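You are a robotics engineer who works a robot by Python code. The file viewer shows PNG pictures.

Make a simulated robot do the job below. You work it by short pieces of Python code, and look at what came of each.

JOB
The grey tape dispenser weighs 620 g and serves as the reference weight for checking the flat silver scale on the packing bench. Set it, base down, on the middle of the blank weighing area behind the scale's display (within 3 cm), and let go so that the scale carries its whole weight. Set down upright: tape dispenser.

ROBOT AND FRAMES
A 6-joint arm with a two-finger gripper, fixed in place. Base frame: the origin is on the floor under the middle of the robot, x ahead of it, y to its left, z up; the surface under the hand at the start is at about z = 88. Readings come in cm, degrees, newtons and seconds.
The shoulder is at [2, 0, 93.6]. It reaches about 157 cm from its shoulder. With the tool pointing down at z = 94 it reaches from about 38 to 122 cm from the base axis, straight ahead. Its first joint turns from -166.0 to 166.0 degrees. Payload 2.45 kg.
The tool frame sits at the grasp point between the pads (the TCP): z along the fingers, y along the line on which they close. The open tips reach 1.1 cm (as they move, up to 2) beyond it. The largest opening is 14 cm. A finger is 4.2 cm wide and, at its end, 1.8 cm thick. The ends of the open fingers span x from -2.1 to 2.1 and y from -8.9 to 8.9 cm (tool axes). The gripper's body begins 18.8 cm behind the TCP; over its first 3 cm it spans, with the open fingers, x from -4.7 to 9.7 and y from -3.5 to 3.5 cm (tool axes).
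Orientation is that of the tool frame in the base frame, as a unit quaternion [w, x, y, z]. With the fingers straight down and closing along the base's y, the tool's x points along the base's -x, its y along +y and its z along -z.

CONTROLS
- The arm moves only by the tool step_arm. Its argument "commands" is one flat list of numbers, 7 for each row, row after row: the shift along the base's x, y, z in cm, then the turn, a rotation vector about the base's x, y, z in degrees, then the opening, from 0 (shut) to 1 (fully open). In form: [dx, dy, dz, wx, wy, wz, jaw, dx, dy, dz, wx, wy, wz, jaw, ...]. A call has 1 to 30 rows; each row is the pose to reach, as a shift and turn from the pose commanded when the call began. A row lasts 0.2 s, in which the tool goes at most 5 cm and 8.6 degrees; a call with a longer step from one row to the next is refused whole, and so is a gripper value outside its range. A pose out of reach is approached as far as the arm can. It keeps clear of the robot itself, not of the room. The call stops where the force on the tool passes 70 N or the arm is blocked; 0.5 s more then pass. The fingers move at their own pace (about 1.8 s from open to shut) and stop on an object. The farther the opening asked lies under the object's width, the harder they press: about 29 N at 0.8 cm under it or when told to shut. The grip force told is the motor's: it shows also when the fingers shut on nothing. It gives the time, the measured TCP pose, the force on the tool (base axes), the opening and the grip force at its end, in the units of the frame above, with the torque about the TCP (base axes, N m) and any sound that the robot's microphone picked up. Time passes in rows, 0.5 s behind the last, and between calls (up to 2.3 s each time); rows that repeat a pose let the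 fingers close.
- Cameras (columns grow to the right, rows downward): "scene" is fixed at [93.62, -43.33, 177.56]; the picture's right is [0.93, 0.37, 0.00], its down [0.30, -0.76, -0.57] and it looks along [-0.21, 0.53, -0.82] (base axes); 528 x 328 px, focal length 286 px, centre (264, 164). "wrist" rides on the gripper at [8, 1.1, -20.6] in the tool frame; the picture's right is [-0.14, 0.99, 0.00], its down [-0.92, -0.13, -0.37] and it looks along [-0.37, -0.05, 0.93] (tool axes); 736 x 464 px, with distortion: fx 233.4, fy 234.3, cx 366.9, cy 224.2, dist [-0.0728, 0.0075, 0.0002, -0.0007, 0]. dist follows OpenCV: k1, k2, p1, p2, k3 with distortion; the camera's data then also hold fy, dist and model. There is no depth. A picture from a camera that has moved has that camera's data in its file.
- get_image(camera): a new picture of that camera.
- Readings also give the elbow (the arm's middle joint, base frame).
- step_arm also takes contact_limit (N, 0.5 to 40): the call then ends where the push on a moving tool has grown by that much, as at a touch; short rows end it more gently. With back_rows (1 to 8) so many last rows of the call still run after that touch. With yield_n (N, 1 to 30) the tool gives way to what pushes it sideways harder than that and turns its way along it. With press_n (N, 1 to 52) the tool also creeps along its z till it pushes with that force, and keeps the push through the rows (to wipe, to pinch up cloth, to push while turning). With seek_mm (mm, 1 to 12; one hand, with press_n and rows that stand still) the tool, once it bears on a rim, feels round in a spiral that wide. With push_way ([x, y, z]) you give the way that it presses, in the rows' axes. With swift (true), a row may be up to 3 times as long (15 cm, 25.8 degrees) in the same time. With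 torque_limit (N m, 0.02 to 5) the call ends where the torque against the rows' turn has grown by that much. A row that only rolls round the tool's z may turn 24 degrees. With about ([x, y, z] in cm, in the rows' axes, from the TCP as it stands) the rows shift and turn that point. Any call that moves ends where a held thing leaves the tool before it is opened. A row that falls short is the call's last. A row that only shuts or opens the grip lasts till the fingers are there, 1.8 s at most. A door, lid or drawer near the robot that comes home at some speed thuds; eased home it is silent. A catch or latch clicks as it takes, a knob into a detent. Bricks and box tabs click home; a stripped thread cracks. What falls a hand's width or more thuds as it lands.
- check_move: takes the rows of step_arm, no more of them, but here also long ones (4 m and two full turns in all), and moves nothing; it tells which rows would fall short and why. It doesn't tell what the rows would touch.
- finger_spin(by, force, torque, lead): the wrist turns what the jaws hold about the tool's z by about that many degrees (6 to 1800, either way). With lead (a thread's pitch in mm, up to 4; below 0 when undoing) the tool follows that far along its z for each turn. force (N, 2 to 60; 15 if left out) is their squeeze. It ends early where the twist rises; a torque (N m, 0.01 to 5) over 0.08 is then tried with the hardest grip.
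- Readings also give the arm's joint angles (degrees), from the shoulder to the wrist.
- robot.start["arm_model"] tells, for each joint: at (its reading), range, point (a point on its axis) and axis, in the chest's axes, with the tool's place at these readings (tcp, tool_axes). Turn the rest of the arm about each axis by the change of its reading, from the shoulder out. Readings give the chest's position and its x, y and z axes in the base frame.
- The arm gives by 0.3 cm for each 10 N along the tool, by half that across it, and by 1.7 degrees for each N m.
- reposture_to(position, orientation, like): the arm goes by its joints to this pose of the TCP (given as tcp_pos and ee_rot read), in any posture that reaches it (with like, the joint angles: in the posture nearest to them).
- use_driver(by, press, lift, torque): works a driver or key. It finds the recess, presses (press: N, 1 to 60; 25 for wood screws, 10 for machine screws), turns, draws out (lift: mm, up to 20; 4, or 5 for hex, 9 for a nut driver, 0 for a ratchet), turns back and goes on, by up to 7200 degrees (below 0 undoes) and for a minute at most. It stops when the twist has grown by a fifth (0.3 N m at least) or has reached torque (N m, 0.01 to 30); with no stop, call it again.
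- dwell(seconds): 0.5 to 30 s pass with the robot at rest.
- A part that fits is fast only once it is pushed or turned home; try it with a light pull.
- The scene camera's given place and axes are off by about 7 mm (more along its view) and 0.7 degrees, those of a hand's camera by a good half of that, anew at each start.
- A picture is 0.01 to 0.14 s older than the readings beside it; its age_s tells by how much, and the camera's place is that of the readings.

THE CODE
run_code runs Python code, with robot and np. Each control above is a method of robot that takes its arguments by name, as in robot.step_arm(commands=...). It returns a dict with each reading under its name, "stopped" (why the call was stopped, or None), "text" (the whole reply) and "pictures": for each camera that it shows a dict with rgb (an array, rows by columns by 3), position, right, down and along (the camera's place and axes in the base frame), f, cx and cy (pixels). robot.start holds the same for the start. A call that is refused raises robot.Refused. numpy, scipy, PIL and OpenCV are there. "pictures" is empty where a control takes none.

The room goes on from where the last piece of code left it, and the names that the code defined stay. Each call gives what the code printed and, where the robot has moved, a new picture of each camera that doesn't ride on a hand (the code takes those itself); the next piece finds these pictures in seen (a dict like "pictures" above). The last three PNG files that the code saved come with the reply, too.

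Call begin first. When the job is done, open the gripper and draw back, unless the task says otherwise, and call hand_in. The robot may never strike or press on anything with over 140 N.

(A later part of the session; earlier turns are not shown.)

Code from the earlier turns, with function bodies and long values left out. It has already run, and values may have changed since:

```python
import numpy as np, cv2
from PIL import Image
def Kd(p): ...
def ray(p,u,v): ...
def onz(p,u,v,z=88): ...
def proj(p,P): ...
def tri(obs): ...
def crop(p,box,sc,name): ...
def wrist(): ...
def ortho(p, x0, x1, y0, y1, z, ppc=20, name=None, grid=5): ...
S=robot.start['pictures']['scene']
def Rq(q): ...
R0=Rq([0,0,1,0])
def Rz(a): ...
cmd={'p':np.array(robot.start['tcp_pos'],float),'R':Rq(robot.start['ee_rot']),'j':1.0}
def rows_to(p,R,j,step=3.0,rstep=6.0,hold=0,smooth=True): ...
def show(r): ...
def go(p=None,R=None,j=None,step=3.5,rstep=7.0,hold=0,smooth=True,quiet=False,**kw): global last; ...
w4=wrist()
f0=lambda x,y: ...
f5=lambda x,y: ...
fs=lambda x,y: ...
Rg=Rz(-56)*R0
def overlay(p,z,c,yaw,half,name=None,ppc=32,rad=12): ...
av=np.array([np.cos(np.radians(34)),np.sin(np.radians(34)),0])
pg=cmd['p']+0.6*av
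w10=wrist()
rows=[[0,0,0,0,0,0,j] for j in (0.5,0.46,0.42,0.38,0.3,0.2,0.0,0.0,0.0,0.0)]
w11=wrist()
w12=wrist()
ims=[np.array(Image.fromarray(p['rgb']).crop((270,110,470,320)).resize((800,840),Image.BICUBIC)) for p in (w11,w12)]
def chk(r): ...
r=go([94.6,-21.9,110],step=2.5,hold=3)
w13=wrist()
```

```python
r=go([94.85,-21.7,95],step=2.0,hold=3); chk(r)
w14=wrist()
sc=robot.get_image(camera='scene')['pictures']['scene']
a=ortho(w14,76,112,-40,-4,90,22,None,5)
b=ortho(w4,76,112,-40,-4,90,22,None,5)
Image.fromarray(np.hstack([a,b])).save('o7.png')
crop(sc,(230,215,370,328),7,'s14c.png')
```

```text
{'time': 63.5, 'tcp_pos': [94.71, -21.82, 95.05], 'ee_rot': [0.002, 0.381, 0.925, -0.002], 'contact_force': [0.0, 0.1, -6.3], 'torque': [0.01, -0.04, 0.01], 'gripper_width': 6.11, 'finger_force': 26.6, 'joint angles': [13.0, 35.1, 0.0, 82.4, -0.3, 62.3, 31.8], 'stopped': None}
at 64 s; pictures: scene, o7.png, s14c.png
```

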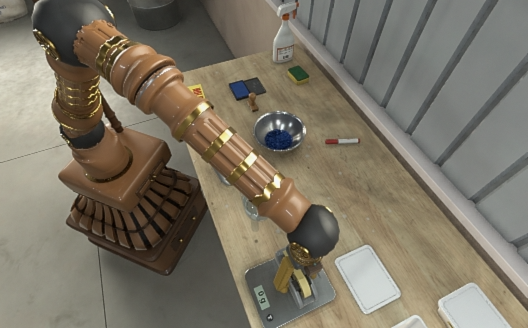

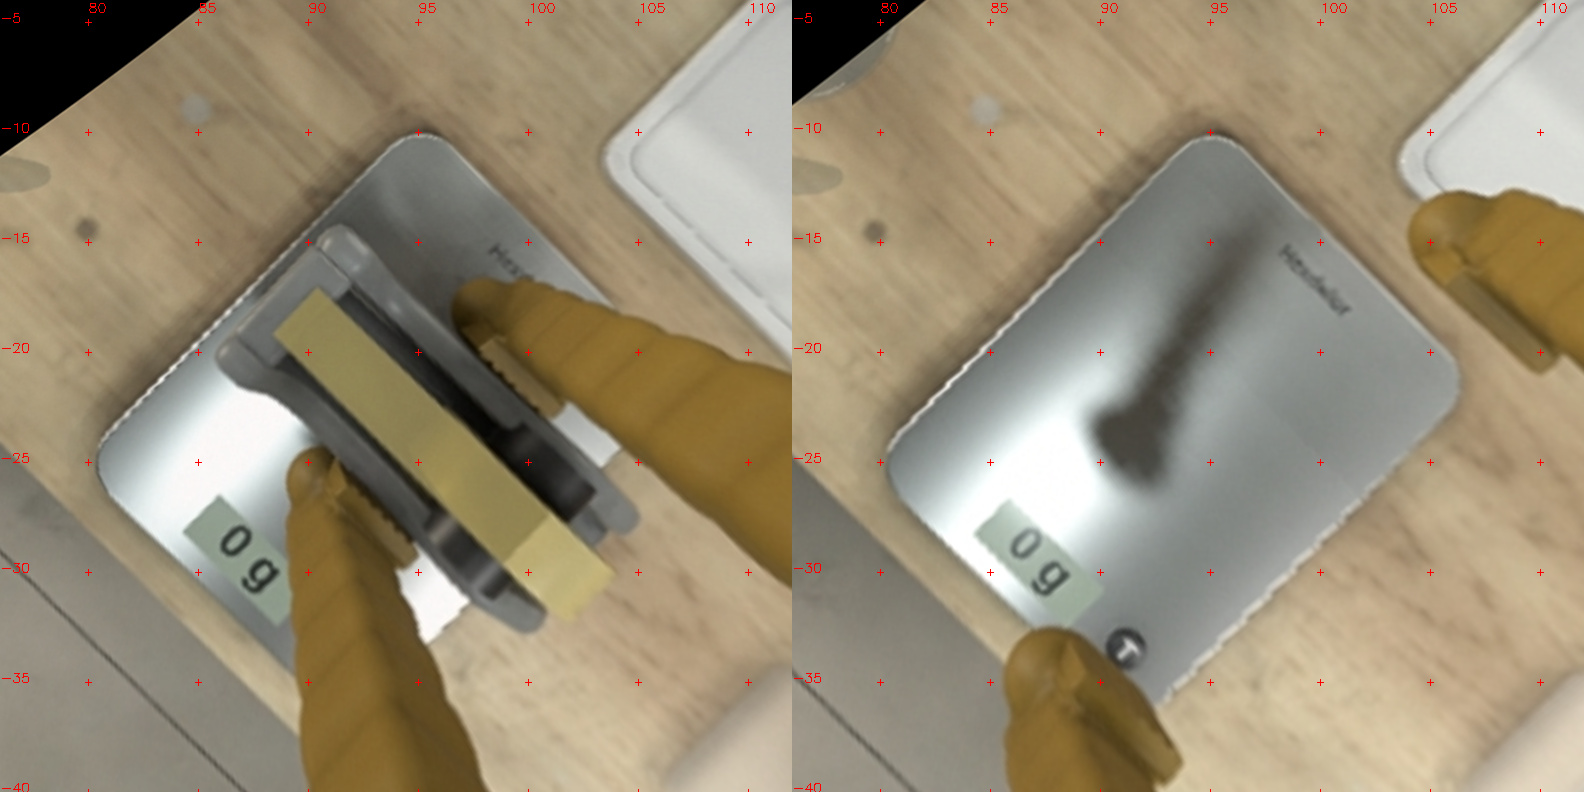

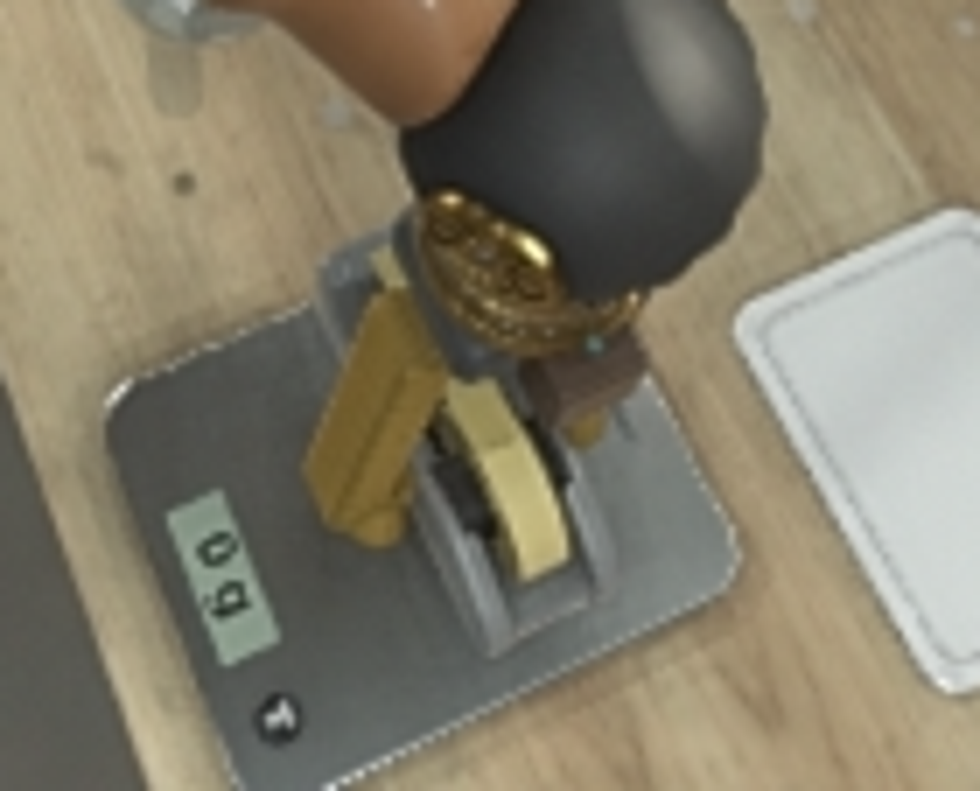

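```python
r=go([94.85,-21.7,93.3],step=0.5,hold=1); chk(r)
r=go([94.85,-21.7,91.0],smooth=False,step=0.1,contact_limit=4)
print(r['text'])
r=robot.dwell(seconds=1.0); print(r['text'])
w15=wrist()
crop(w15,(230,90,500,330),4,'w15c.png')
```

```text
{'time': 65.1, 'tcp_pos': [94.88, -21.64, 93.44], 'ee_rot': [0.001, 0.38, 0.925, 0.001], 'contact_force': [0.3, -0.6, -5.9], 'torque': [0.0, -0.02, -0.02], 'gripper_width': 6.11, 'finger_force': 27.4, 'joint angles': [13.2, 35.8, 0.0, 83.0, 0.2, 61.3, 31.4], 'stopped': None}
{'time': 68.6, 'tcp_pos': [95.0, -21.67, 91.98], 'ee_rot': [0.001, 0.38, 0.925, 0.001], 'contact_force': [0.8, 0.1, -5.8], 'torque': [-0.01, 0.04, 0.02], 'gripper_width': 6.11, 'finger_force': 26.6, 'joint angles': [13.2, 36.3, 0.0, 83.5, 0.1, 60.3, 31.4], 'stopped': "stopped in row 15: the force on the tool changed by as much as was asked; the commanded pose now lies on the row's line, as far along as the tool got"}
time: 68.6
tcp_pos: [95.0, -21.67, 91.98]
ee_rot: [0.001, 0.38, 0.925, 0.001]
contact_force: [0.8, 0.1, -5.8]
torque: [-0.01, 0.04, 0.02]
gripper_width: 6.11
finger_force: 26.6
joint angles: [13.2, 36.3, 0.0, 83.5, 0.1, 60.3, 31.4]
elbow: [46.11, -10.22, 147.36]
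joints allow a turn about the tool's z of: [140.0, -200.0]
chest position: [-0.14, 0.04, 93.56]
chest axes: [[1.0, 0.0, -0.0002], [0.0, 1.0, 0.0], [0.0002, 0.0, 1.0]]
stopped in row 15: the force on the tool changed by as much as was asked; the commanded pose now lies on the row's line, as far along as the tool got
time: 69.6
tcp_pos: [95.0, -21.66, 91.98]
ee_rot: [-0.001, 0.38, 0.925, 0.001]
contact_force: [-0.9, 0.4, -4.4]
mean force: [-0.24, 0.23, -5.17]
torque: [-0.1, 0.01, -0.07]
gripper_width: 6.11
finger_force: 26.9
joint angles: [13.2, 36.3, 0.0, 83.4, 0.2, 60.3, 31.4]
elbow: [46.11, -10.22, 147.36]
chest position: [-0.14, 0.04, 93.56]
chest axes: [[1.0, 0.0, -0.0002], [0.0, 1.0, 0.0], [0.0002, 0.0, 1.0]]
at 70 s; pictures: scene, w15c.png
```

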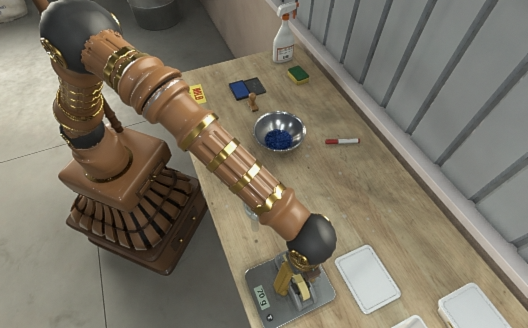

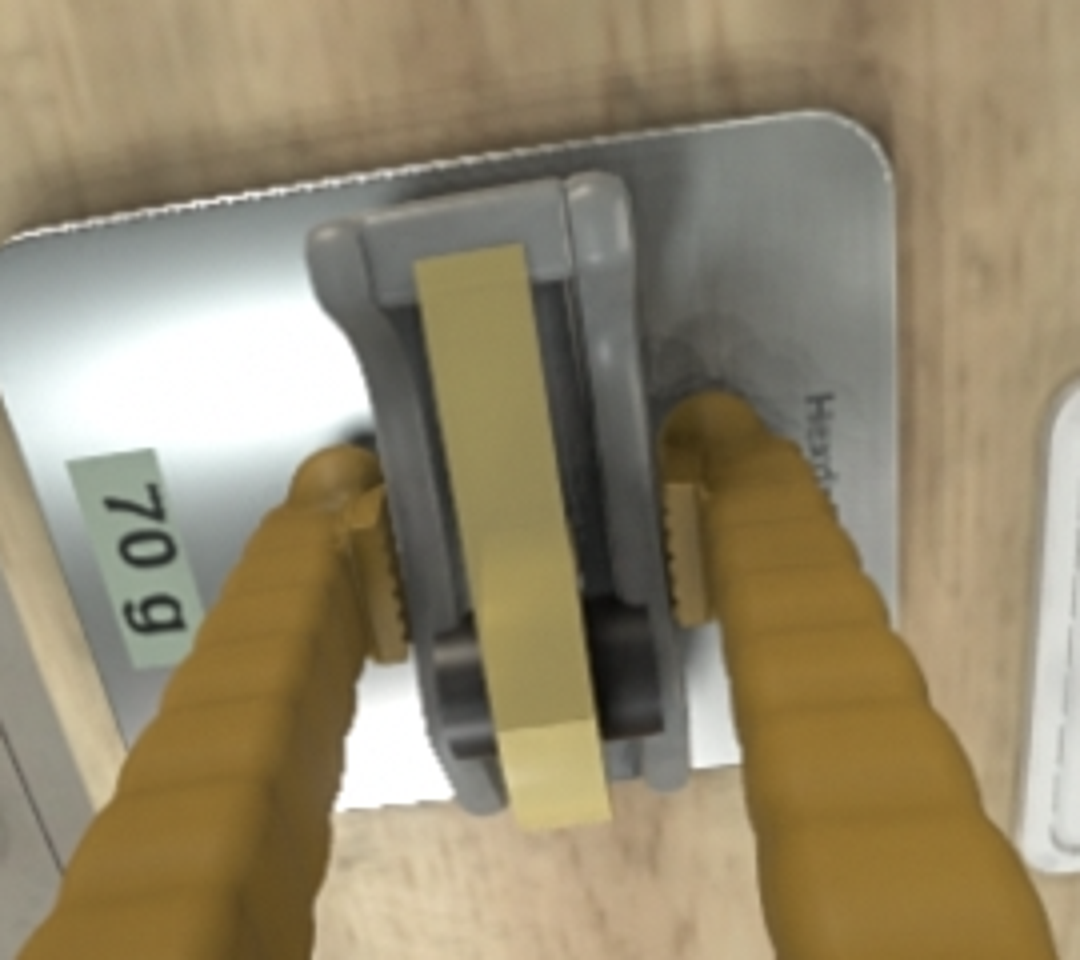

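```python
for i in range(6):
    r=go(cmd['p']+[0,0,-0.06],hold=4,quiet=True)
    print(r['tcp_pos'],r.get('mean force'),r['torque'],r['stopped'])
    if r['mean force'][2]>-1.5: break
w16=wrist()
crop(w16,(230,90,500,330),4,'w16c.png')
```

```text
[95.0, -21.67, 91.98] [-0.55, -0.09, -5.09] [0.02, 0.03, -0.01] None
[94.99, -21.66, 91.97] [-0.98, 0.1, -2.74] [-0.04, 0.15, 0.03] None
[94.99, -21.66, 91.97] [-0.48, 0.48, -2.59] [-0.14, 0.04, 0.05] None
[94.99, -21.66, 91.97] [-0.78, 0.76, 0.83] [0.01, 0.27, -0.01] None
at 74 s; pictures: scene, w16c.png
```

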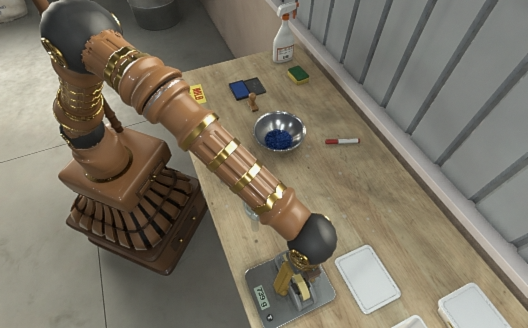

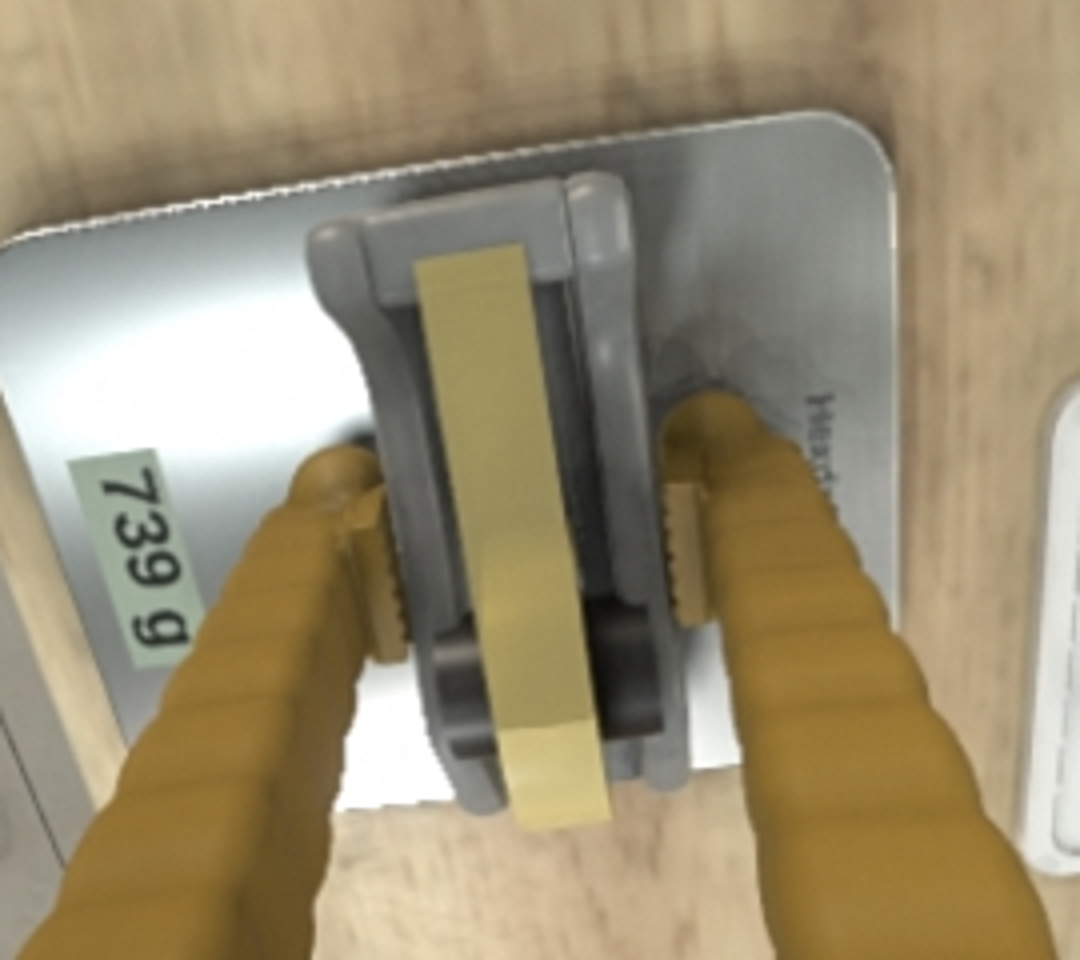

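```python
rows=[[0,0,0,0,0,0,j] for j in (0.4,0.44,0.48,0.52,0.58,0.64,0.64,0.64)]
r=robot.step_arm(commands=[float(x) for row in rows for x in row]); cmd['j']=0.64; show(r)
assert r['gripper_width']>8.3
r=go(cmd['p']+[0,0,12],step=1.5,hold=2)
w17=wrist()
r=go(cmd['p']+[0,0,12],j=1.0,step=2.5,hold=4)
w18=wrist()
crop(w17,(230,90,500,330),4,'w17c.png')
Image.fromarray(w18['rgb']).resize((1472,928),Image.LANCZOS).save('w18.png')
Image.fromarray(np.hstack([ortho(w17,76,112,-40,-4,z,22,None,5) for z in (90,93)])).save('o8.png')
```

```text
{'time': 77.2, 'tcp_pos': [94.89, -21.57, 91.95], 'ee_rot': [-0.003, 0.38, 0.925, -0.001], 'contact_force': [0.3, -0.3, 0.0], 'torque': [0.06, 0.01, 0.03], 'gripper_width': 8.95, 'finger_force': 0.1, 'joint angles': [13.1, 36.4, 0.0, 83.3, -0.1, 60.5, 31.7], 'stopped': None}
{'time': 80.1, 'tcp_pos': [94.95, -21.54, 103.74], 'ee_rot': [-0.003, 0.38, 0.925, -0.001], 'contact_force': [-0.5, -0.2, 0.5], 'torque': [0.04, -0.01, 0.01], 'gripper_width': 8.95, 'finger_force': 0.1, 'joint angles': [13.1, 33.0, 0.0, 76.6, -0.1, 70.6, 31.6], 'stopped': None}
{'time': 82.6, 'tcp_pos': [94.99, -21.75, 115.66], 'ee_rot': [0.002, 0.38, 0.925, 0.001], 'contact_force': [-0.1, -0.5, 0.0], 'torque': [0.0, -0.02, 0.01], 'gripper_width': 13.97, 'finger_force': 0.0, 'joint angles': [13.2, 31.1, 0.0, 67.4, 0.1, 81.3, 31.4], 'stopped': None}
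at 83 s; pictures: scene, w17c.png, w18.png, o8.png
```

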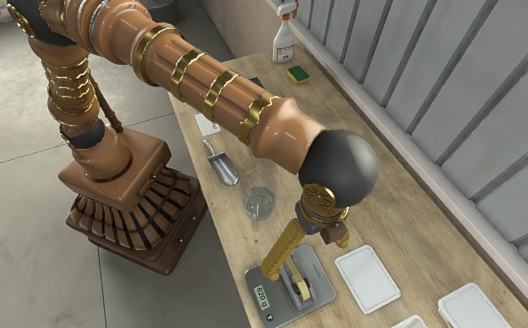

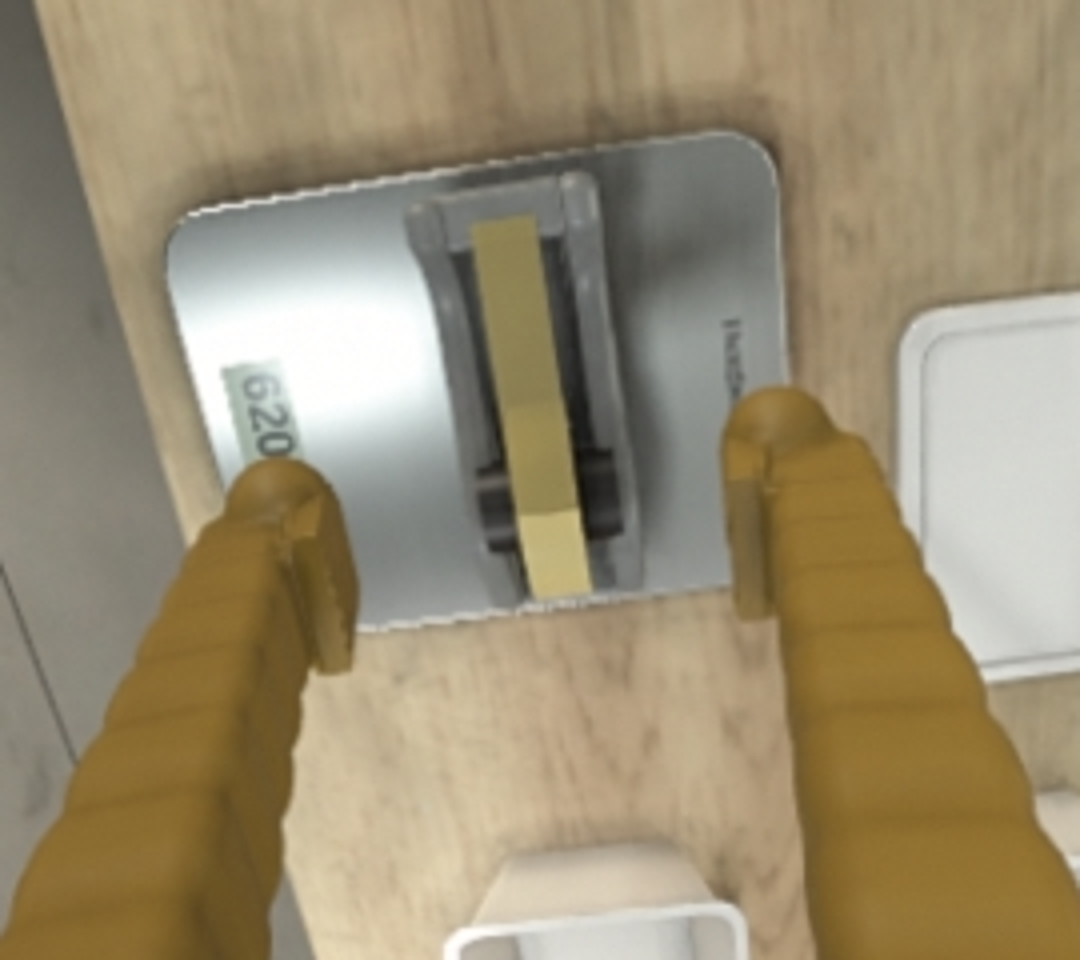

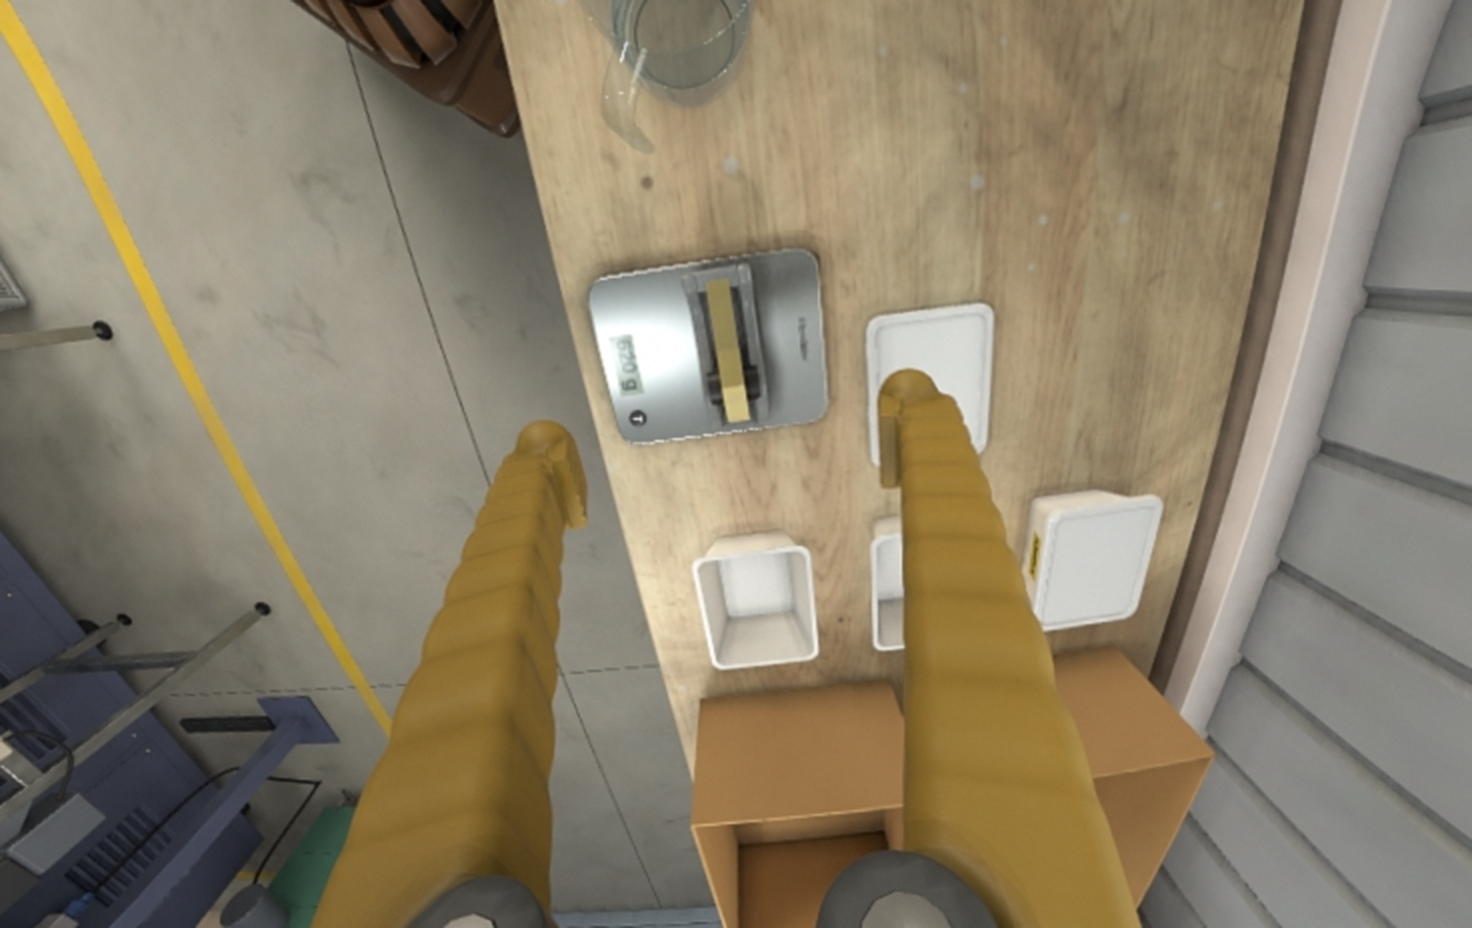

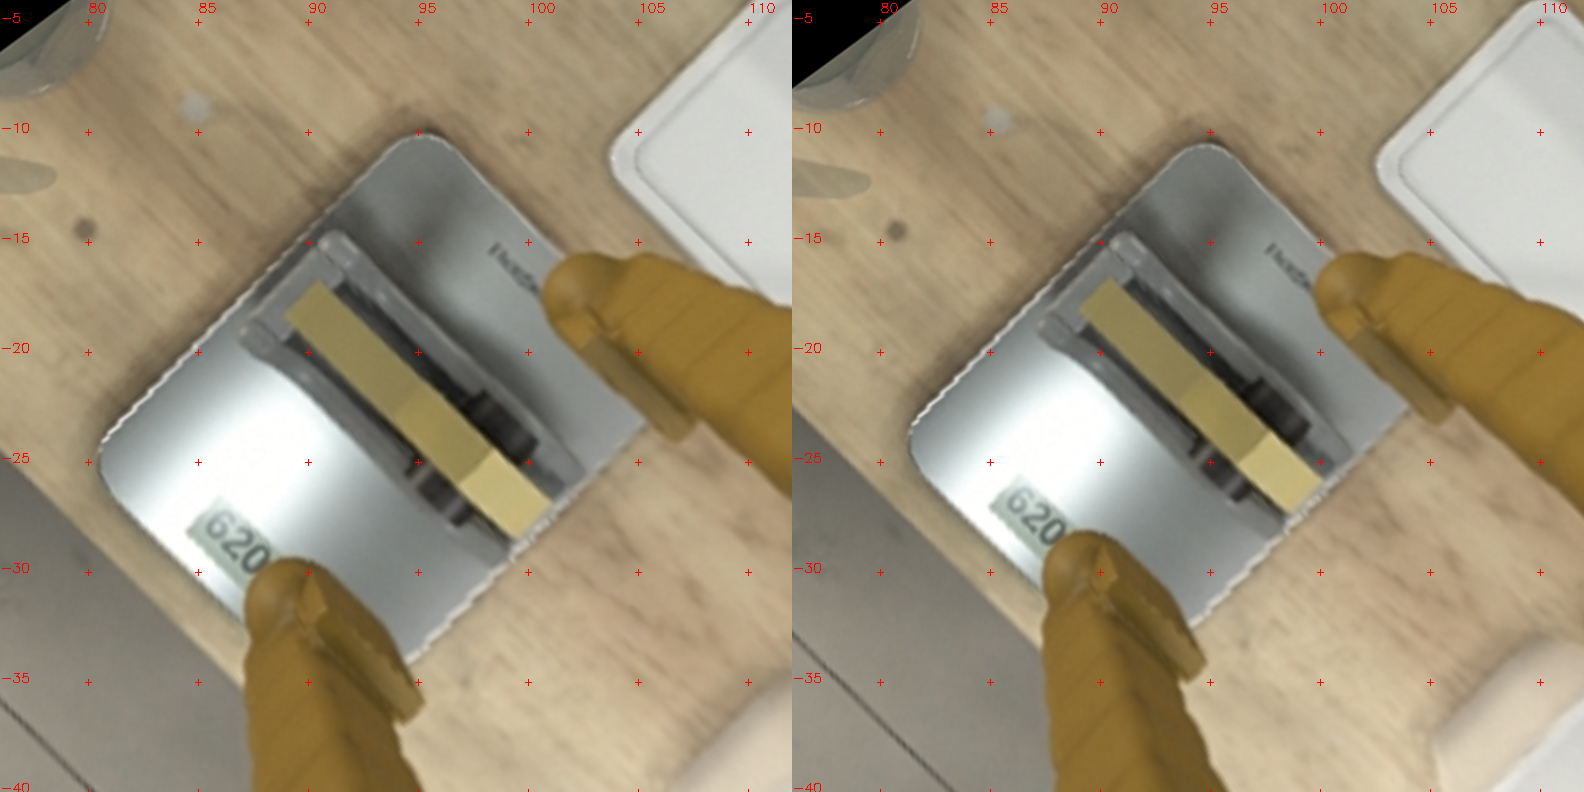

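```python
r=go([92,-10,126],quiet=True)
r=go([70,20,126],quiet=True)
r=go([43.5,46.4,122],R0,hold=2)
robot.dwell(seconds=2)
sf=robot.get_image(camera='scene')['pictures']['scene']
ims=[np.array(Image.fromarray(p['rgb']).crop((150,0,528,328)).resize((756,656),Image.LANCZOS)) for p in (S,sf)]
Image.fromarray(np.hstack(ims)).save('final.png')
crop(sf,(230,215,370,328),7,'sfc.png')
```

```text
{'time': 92.2, 'tcp_pos': [43.5, 46.42, 122.03], 'ee_rot': [0.001, -0.003, 1.0, 0.0], 'contact_force': [-0.4, 0.6, 0.5], 'torque': [0.01, 0.01, -0.02], 'gripper_width': 13.97, 'finger_force': 0.1, 'joint angles': [-48.3, 2.4, 0.0, 102.2, -0.1, 75.3, 48.1], 'stopped': None}
at 94 s; pictures: scene, final.png, sfc.png
```

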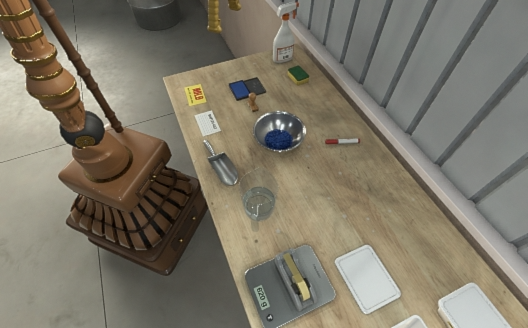

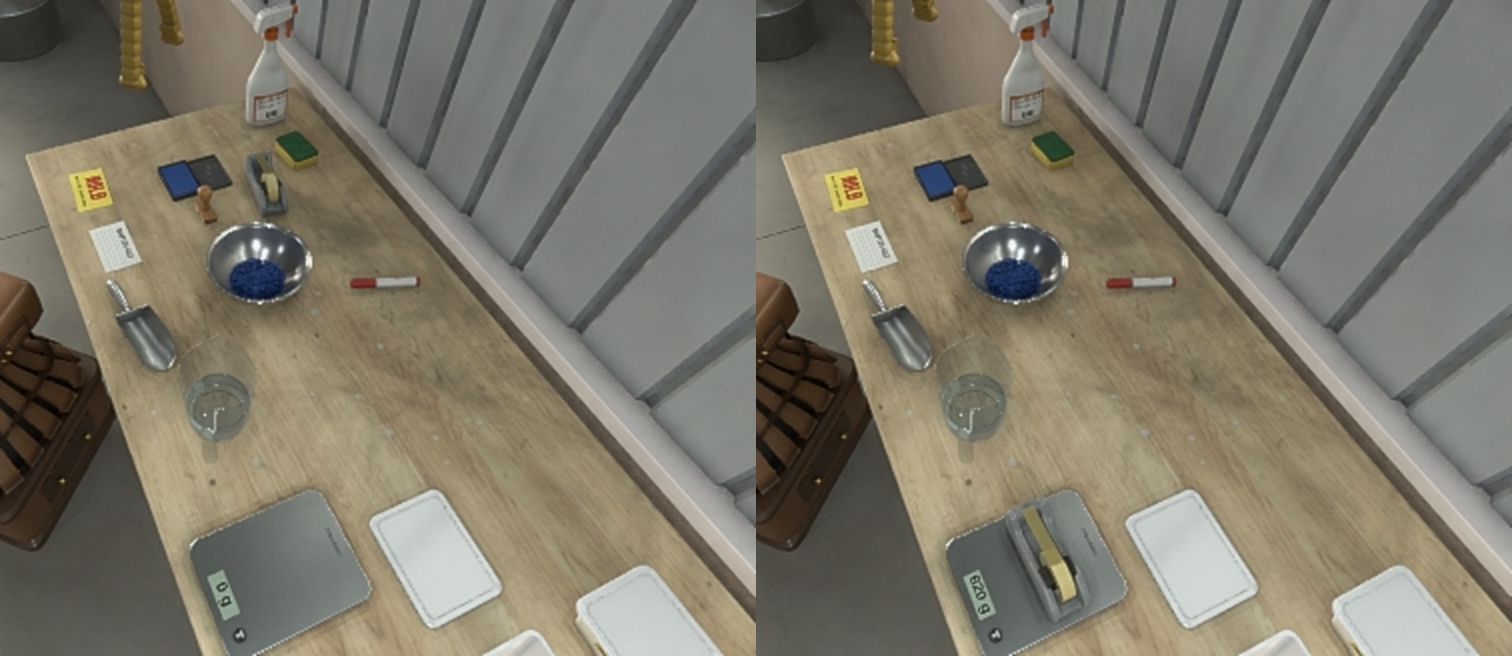

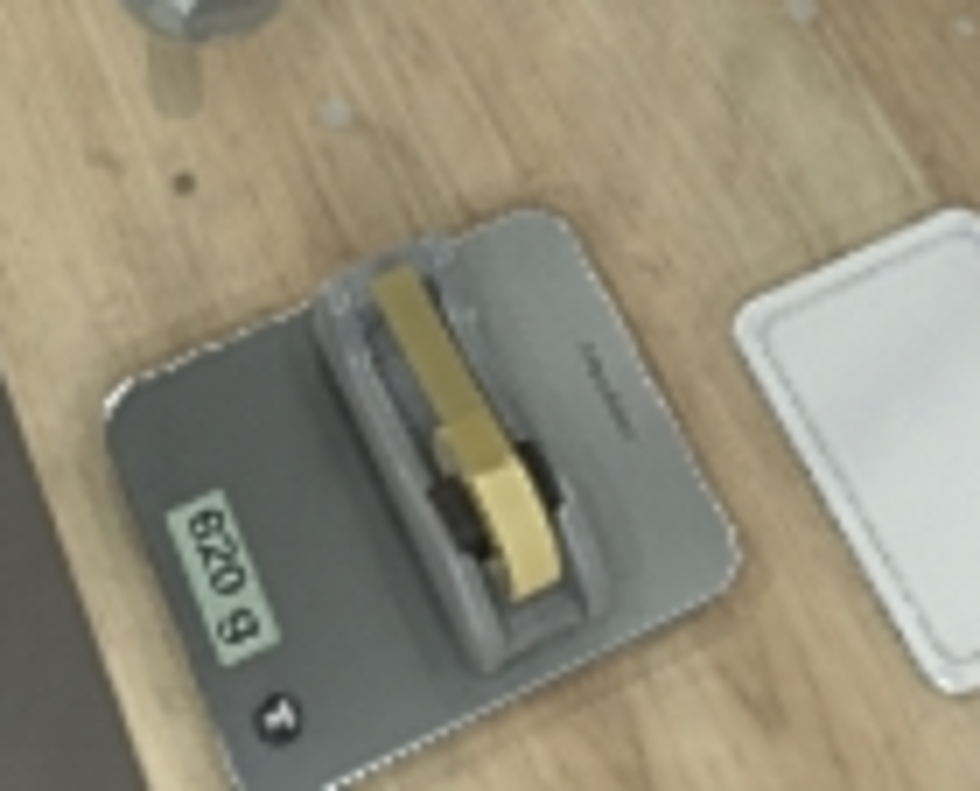

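Request:
hand_in()

```text
Handed in.
```

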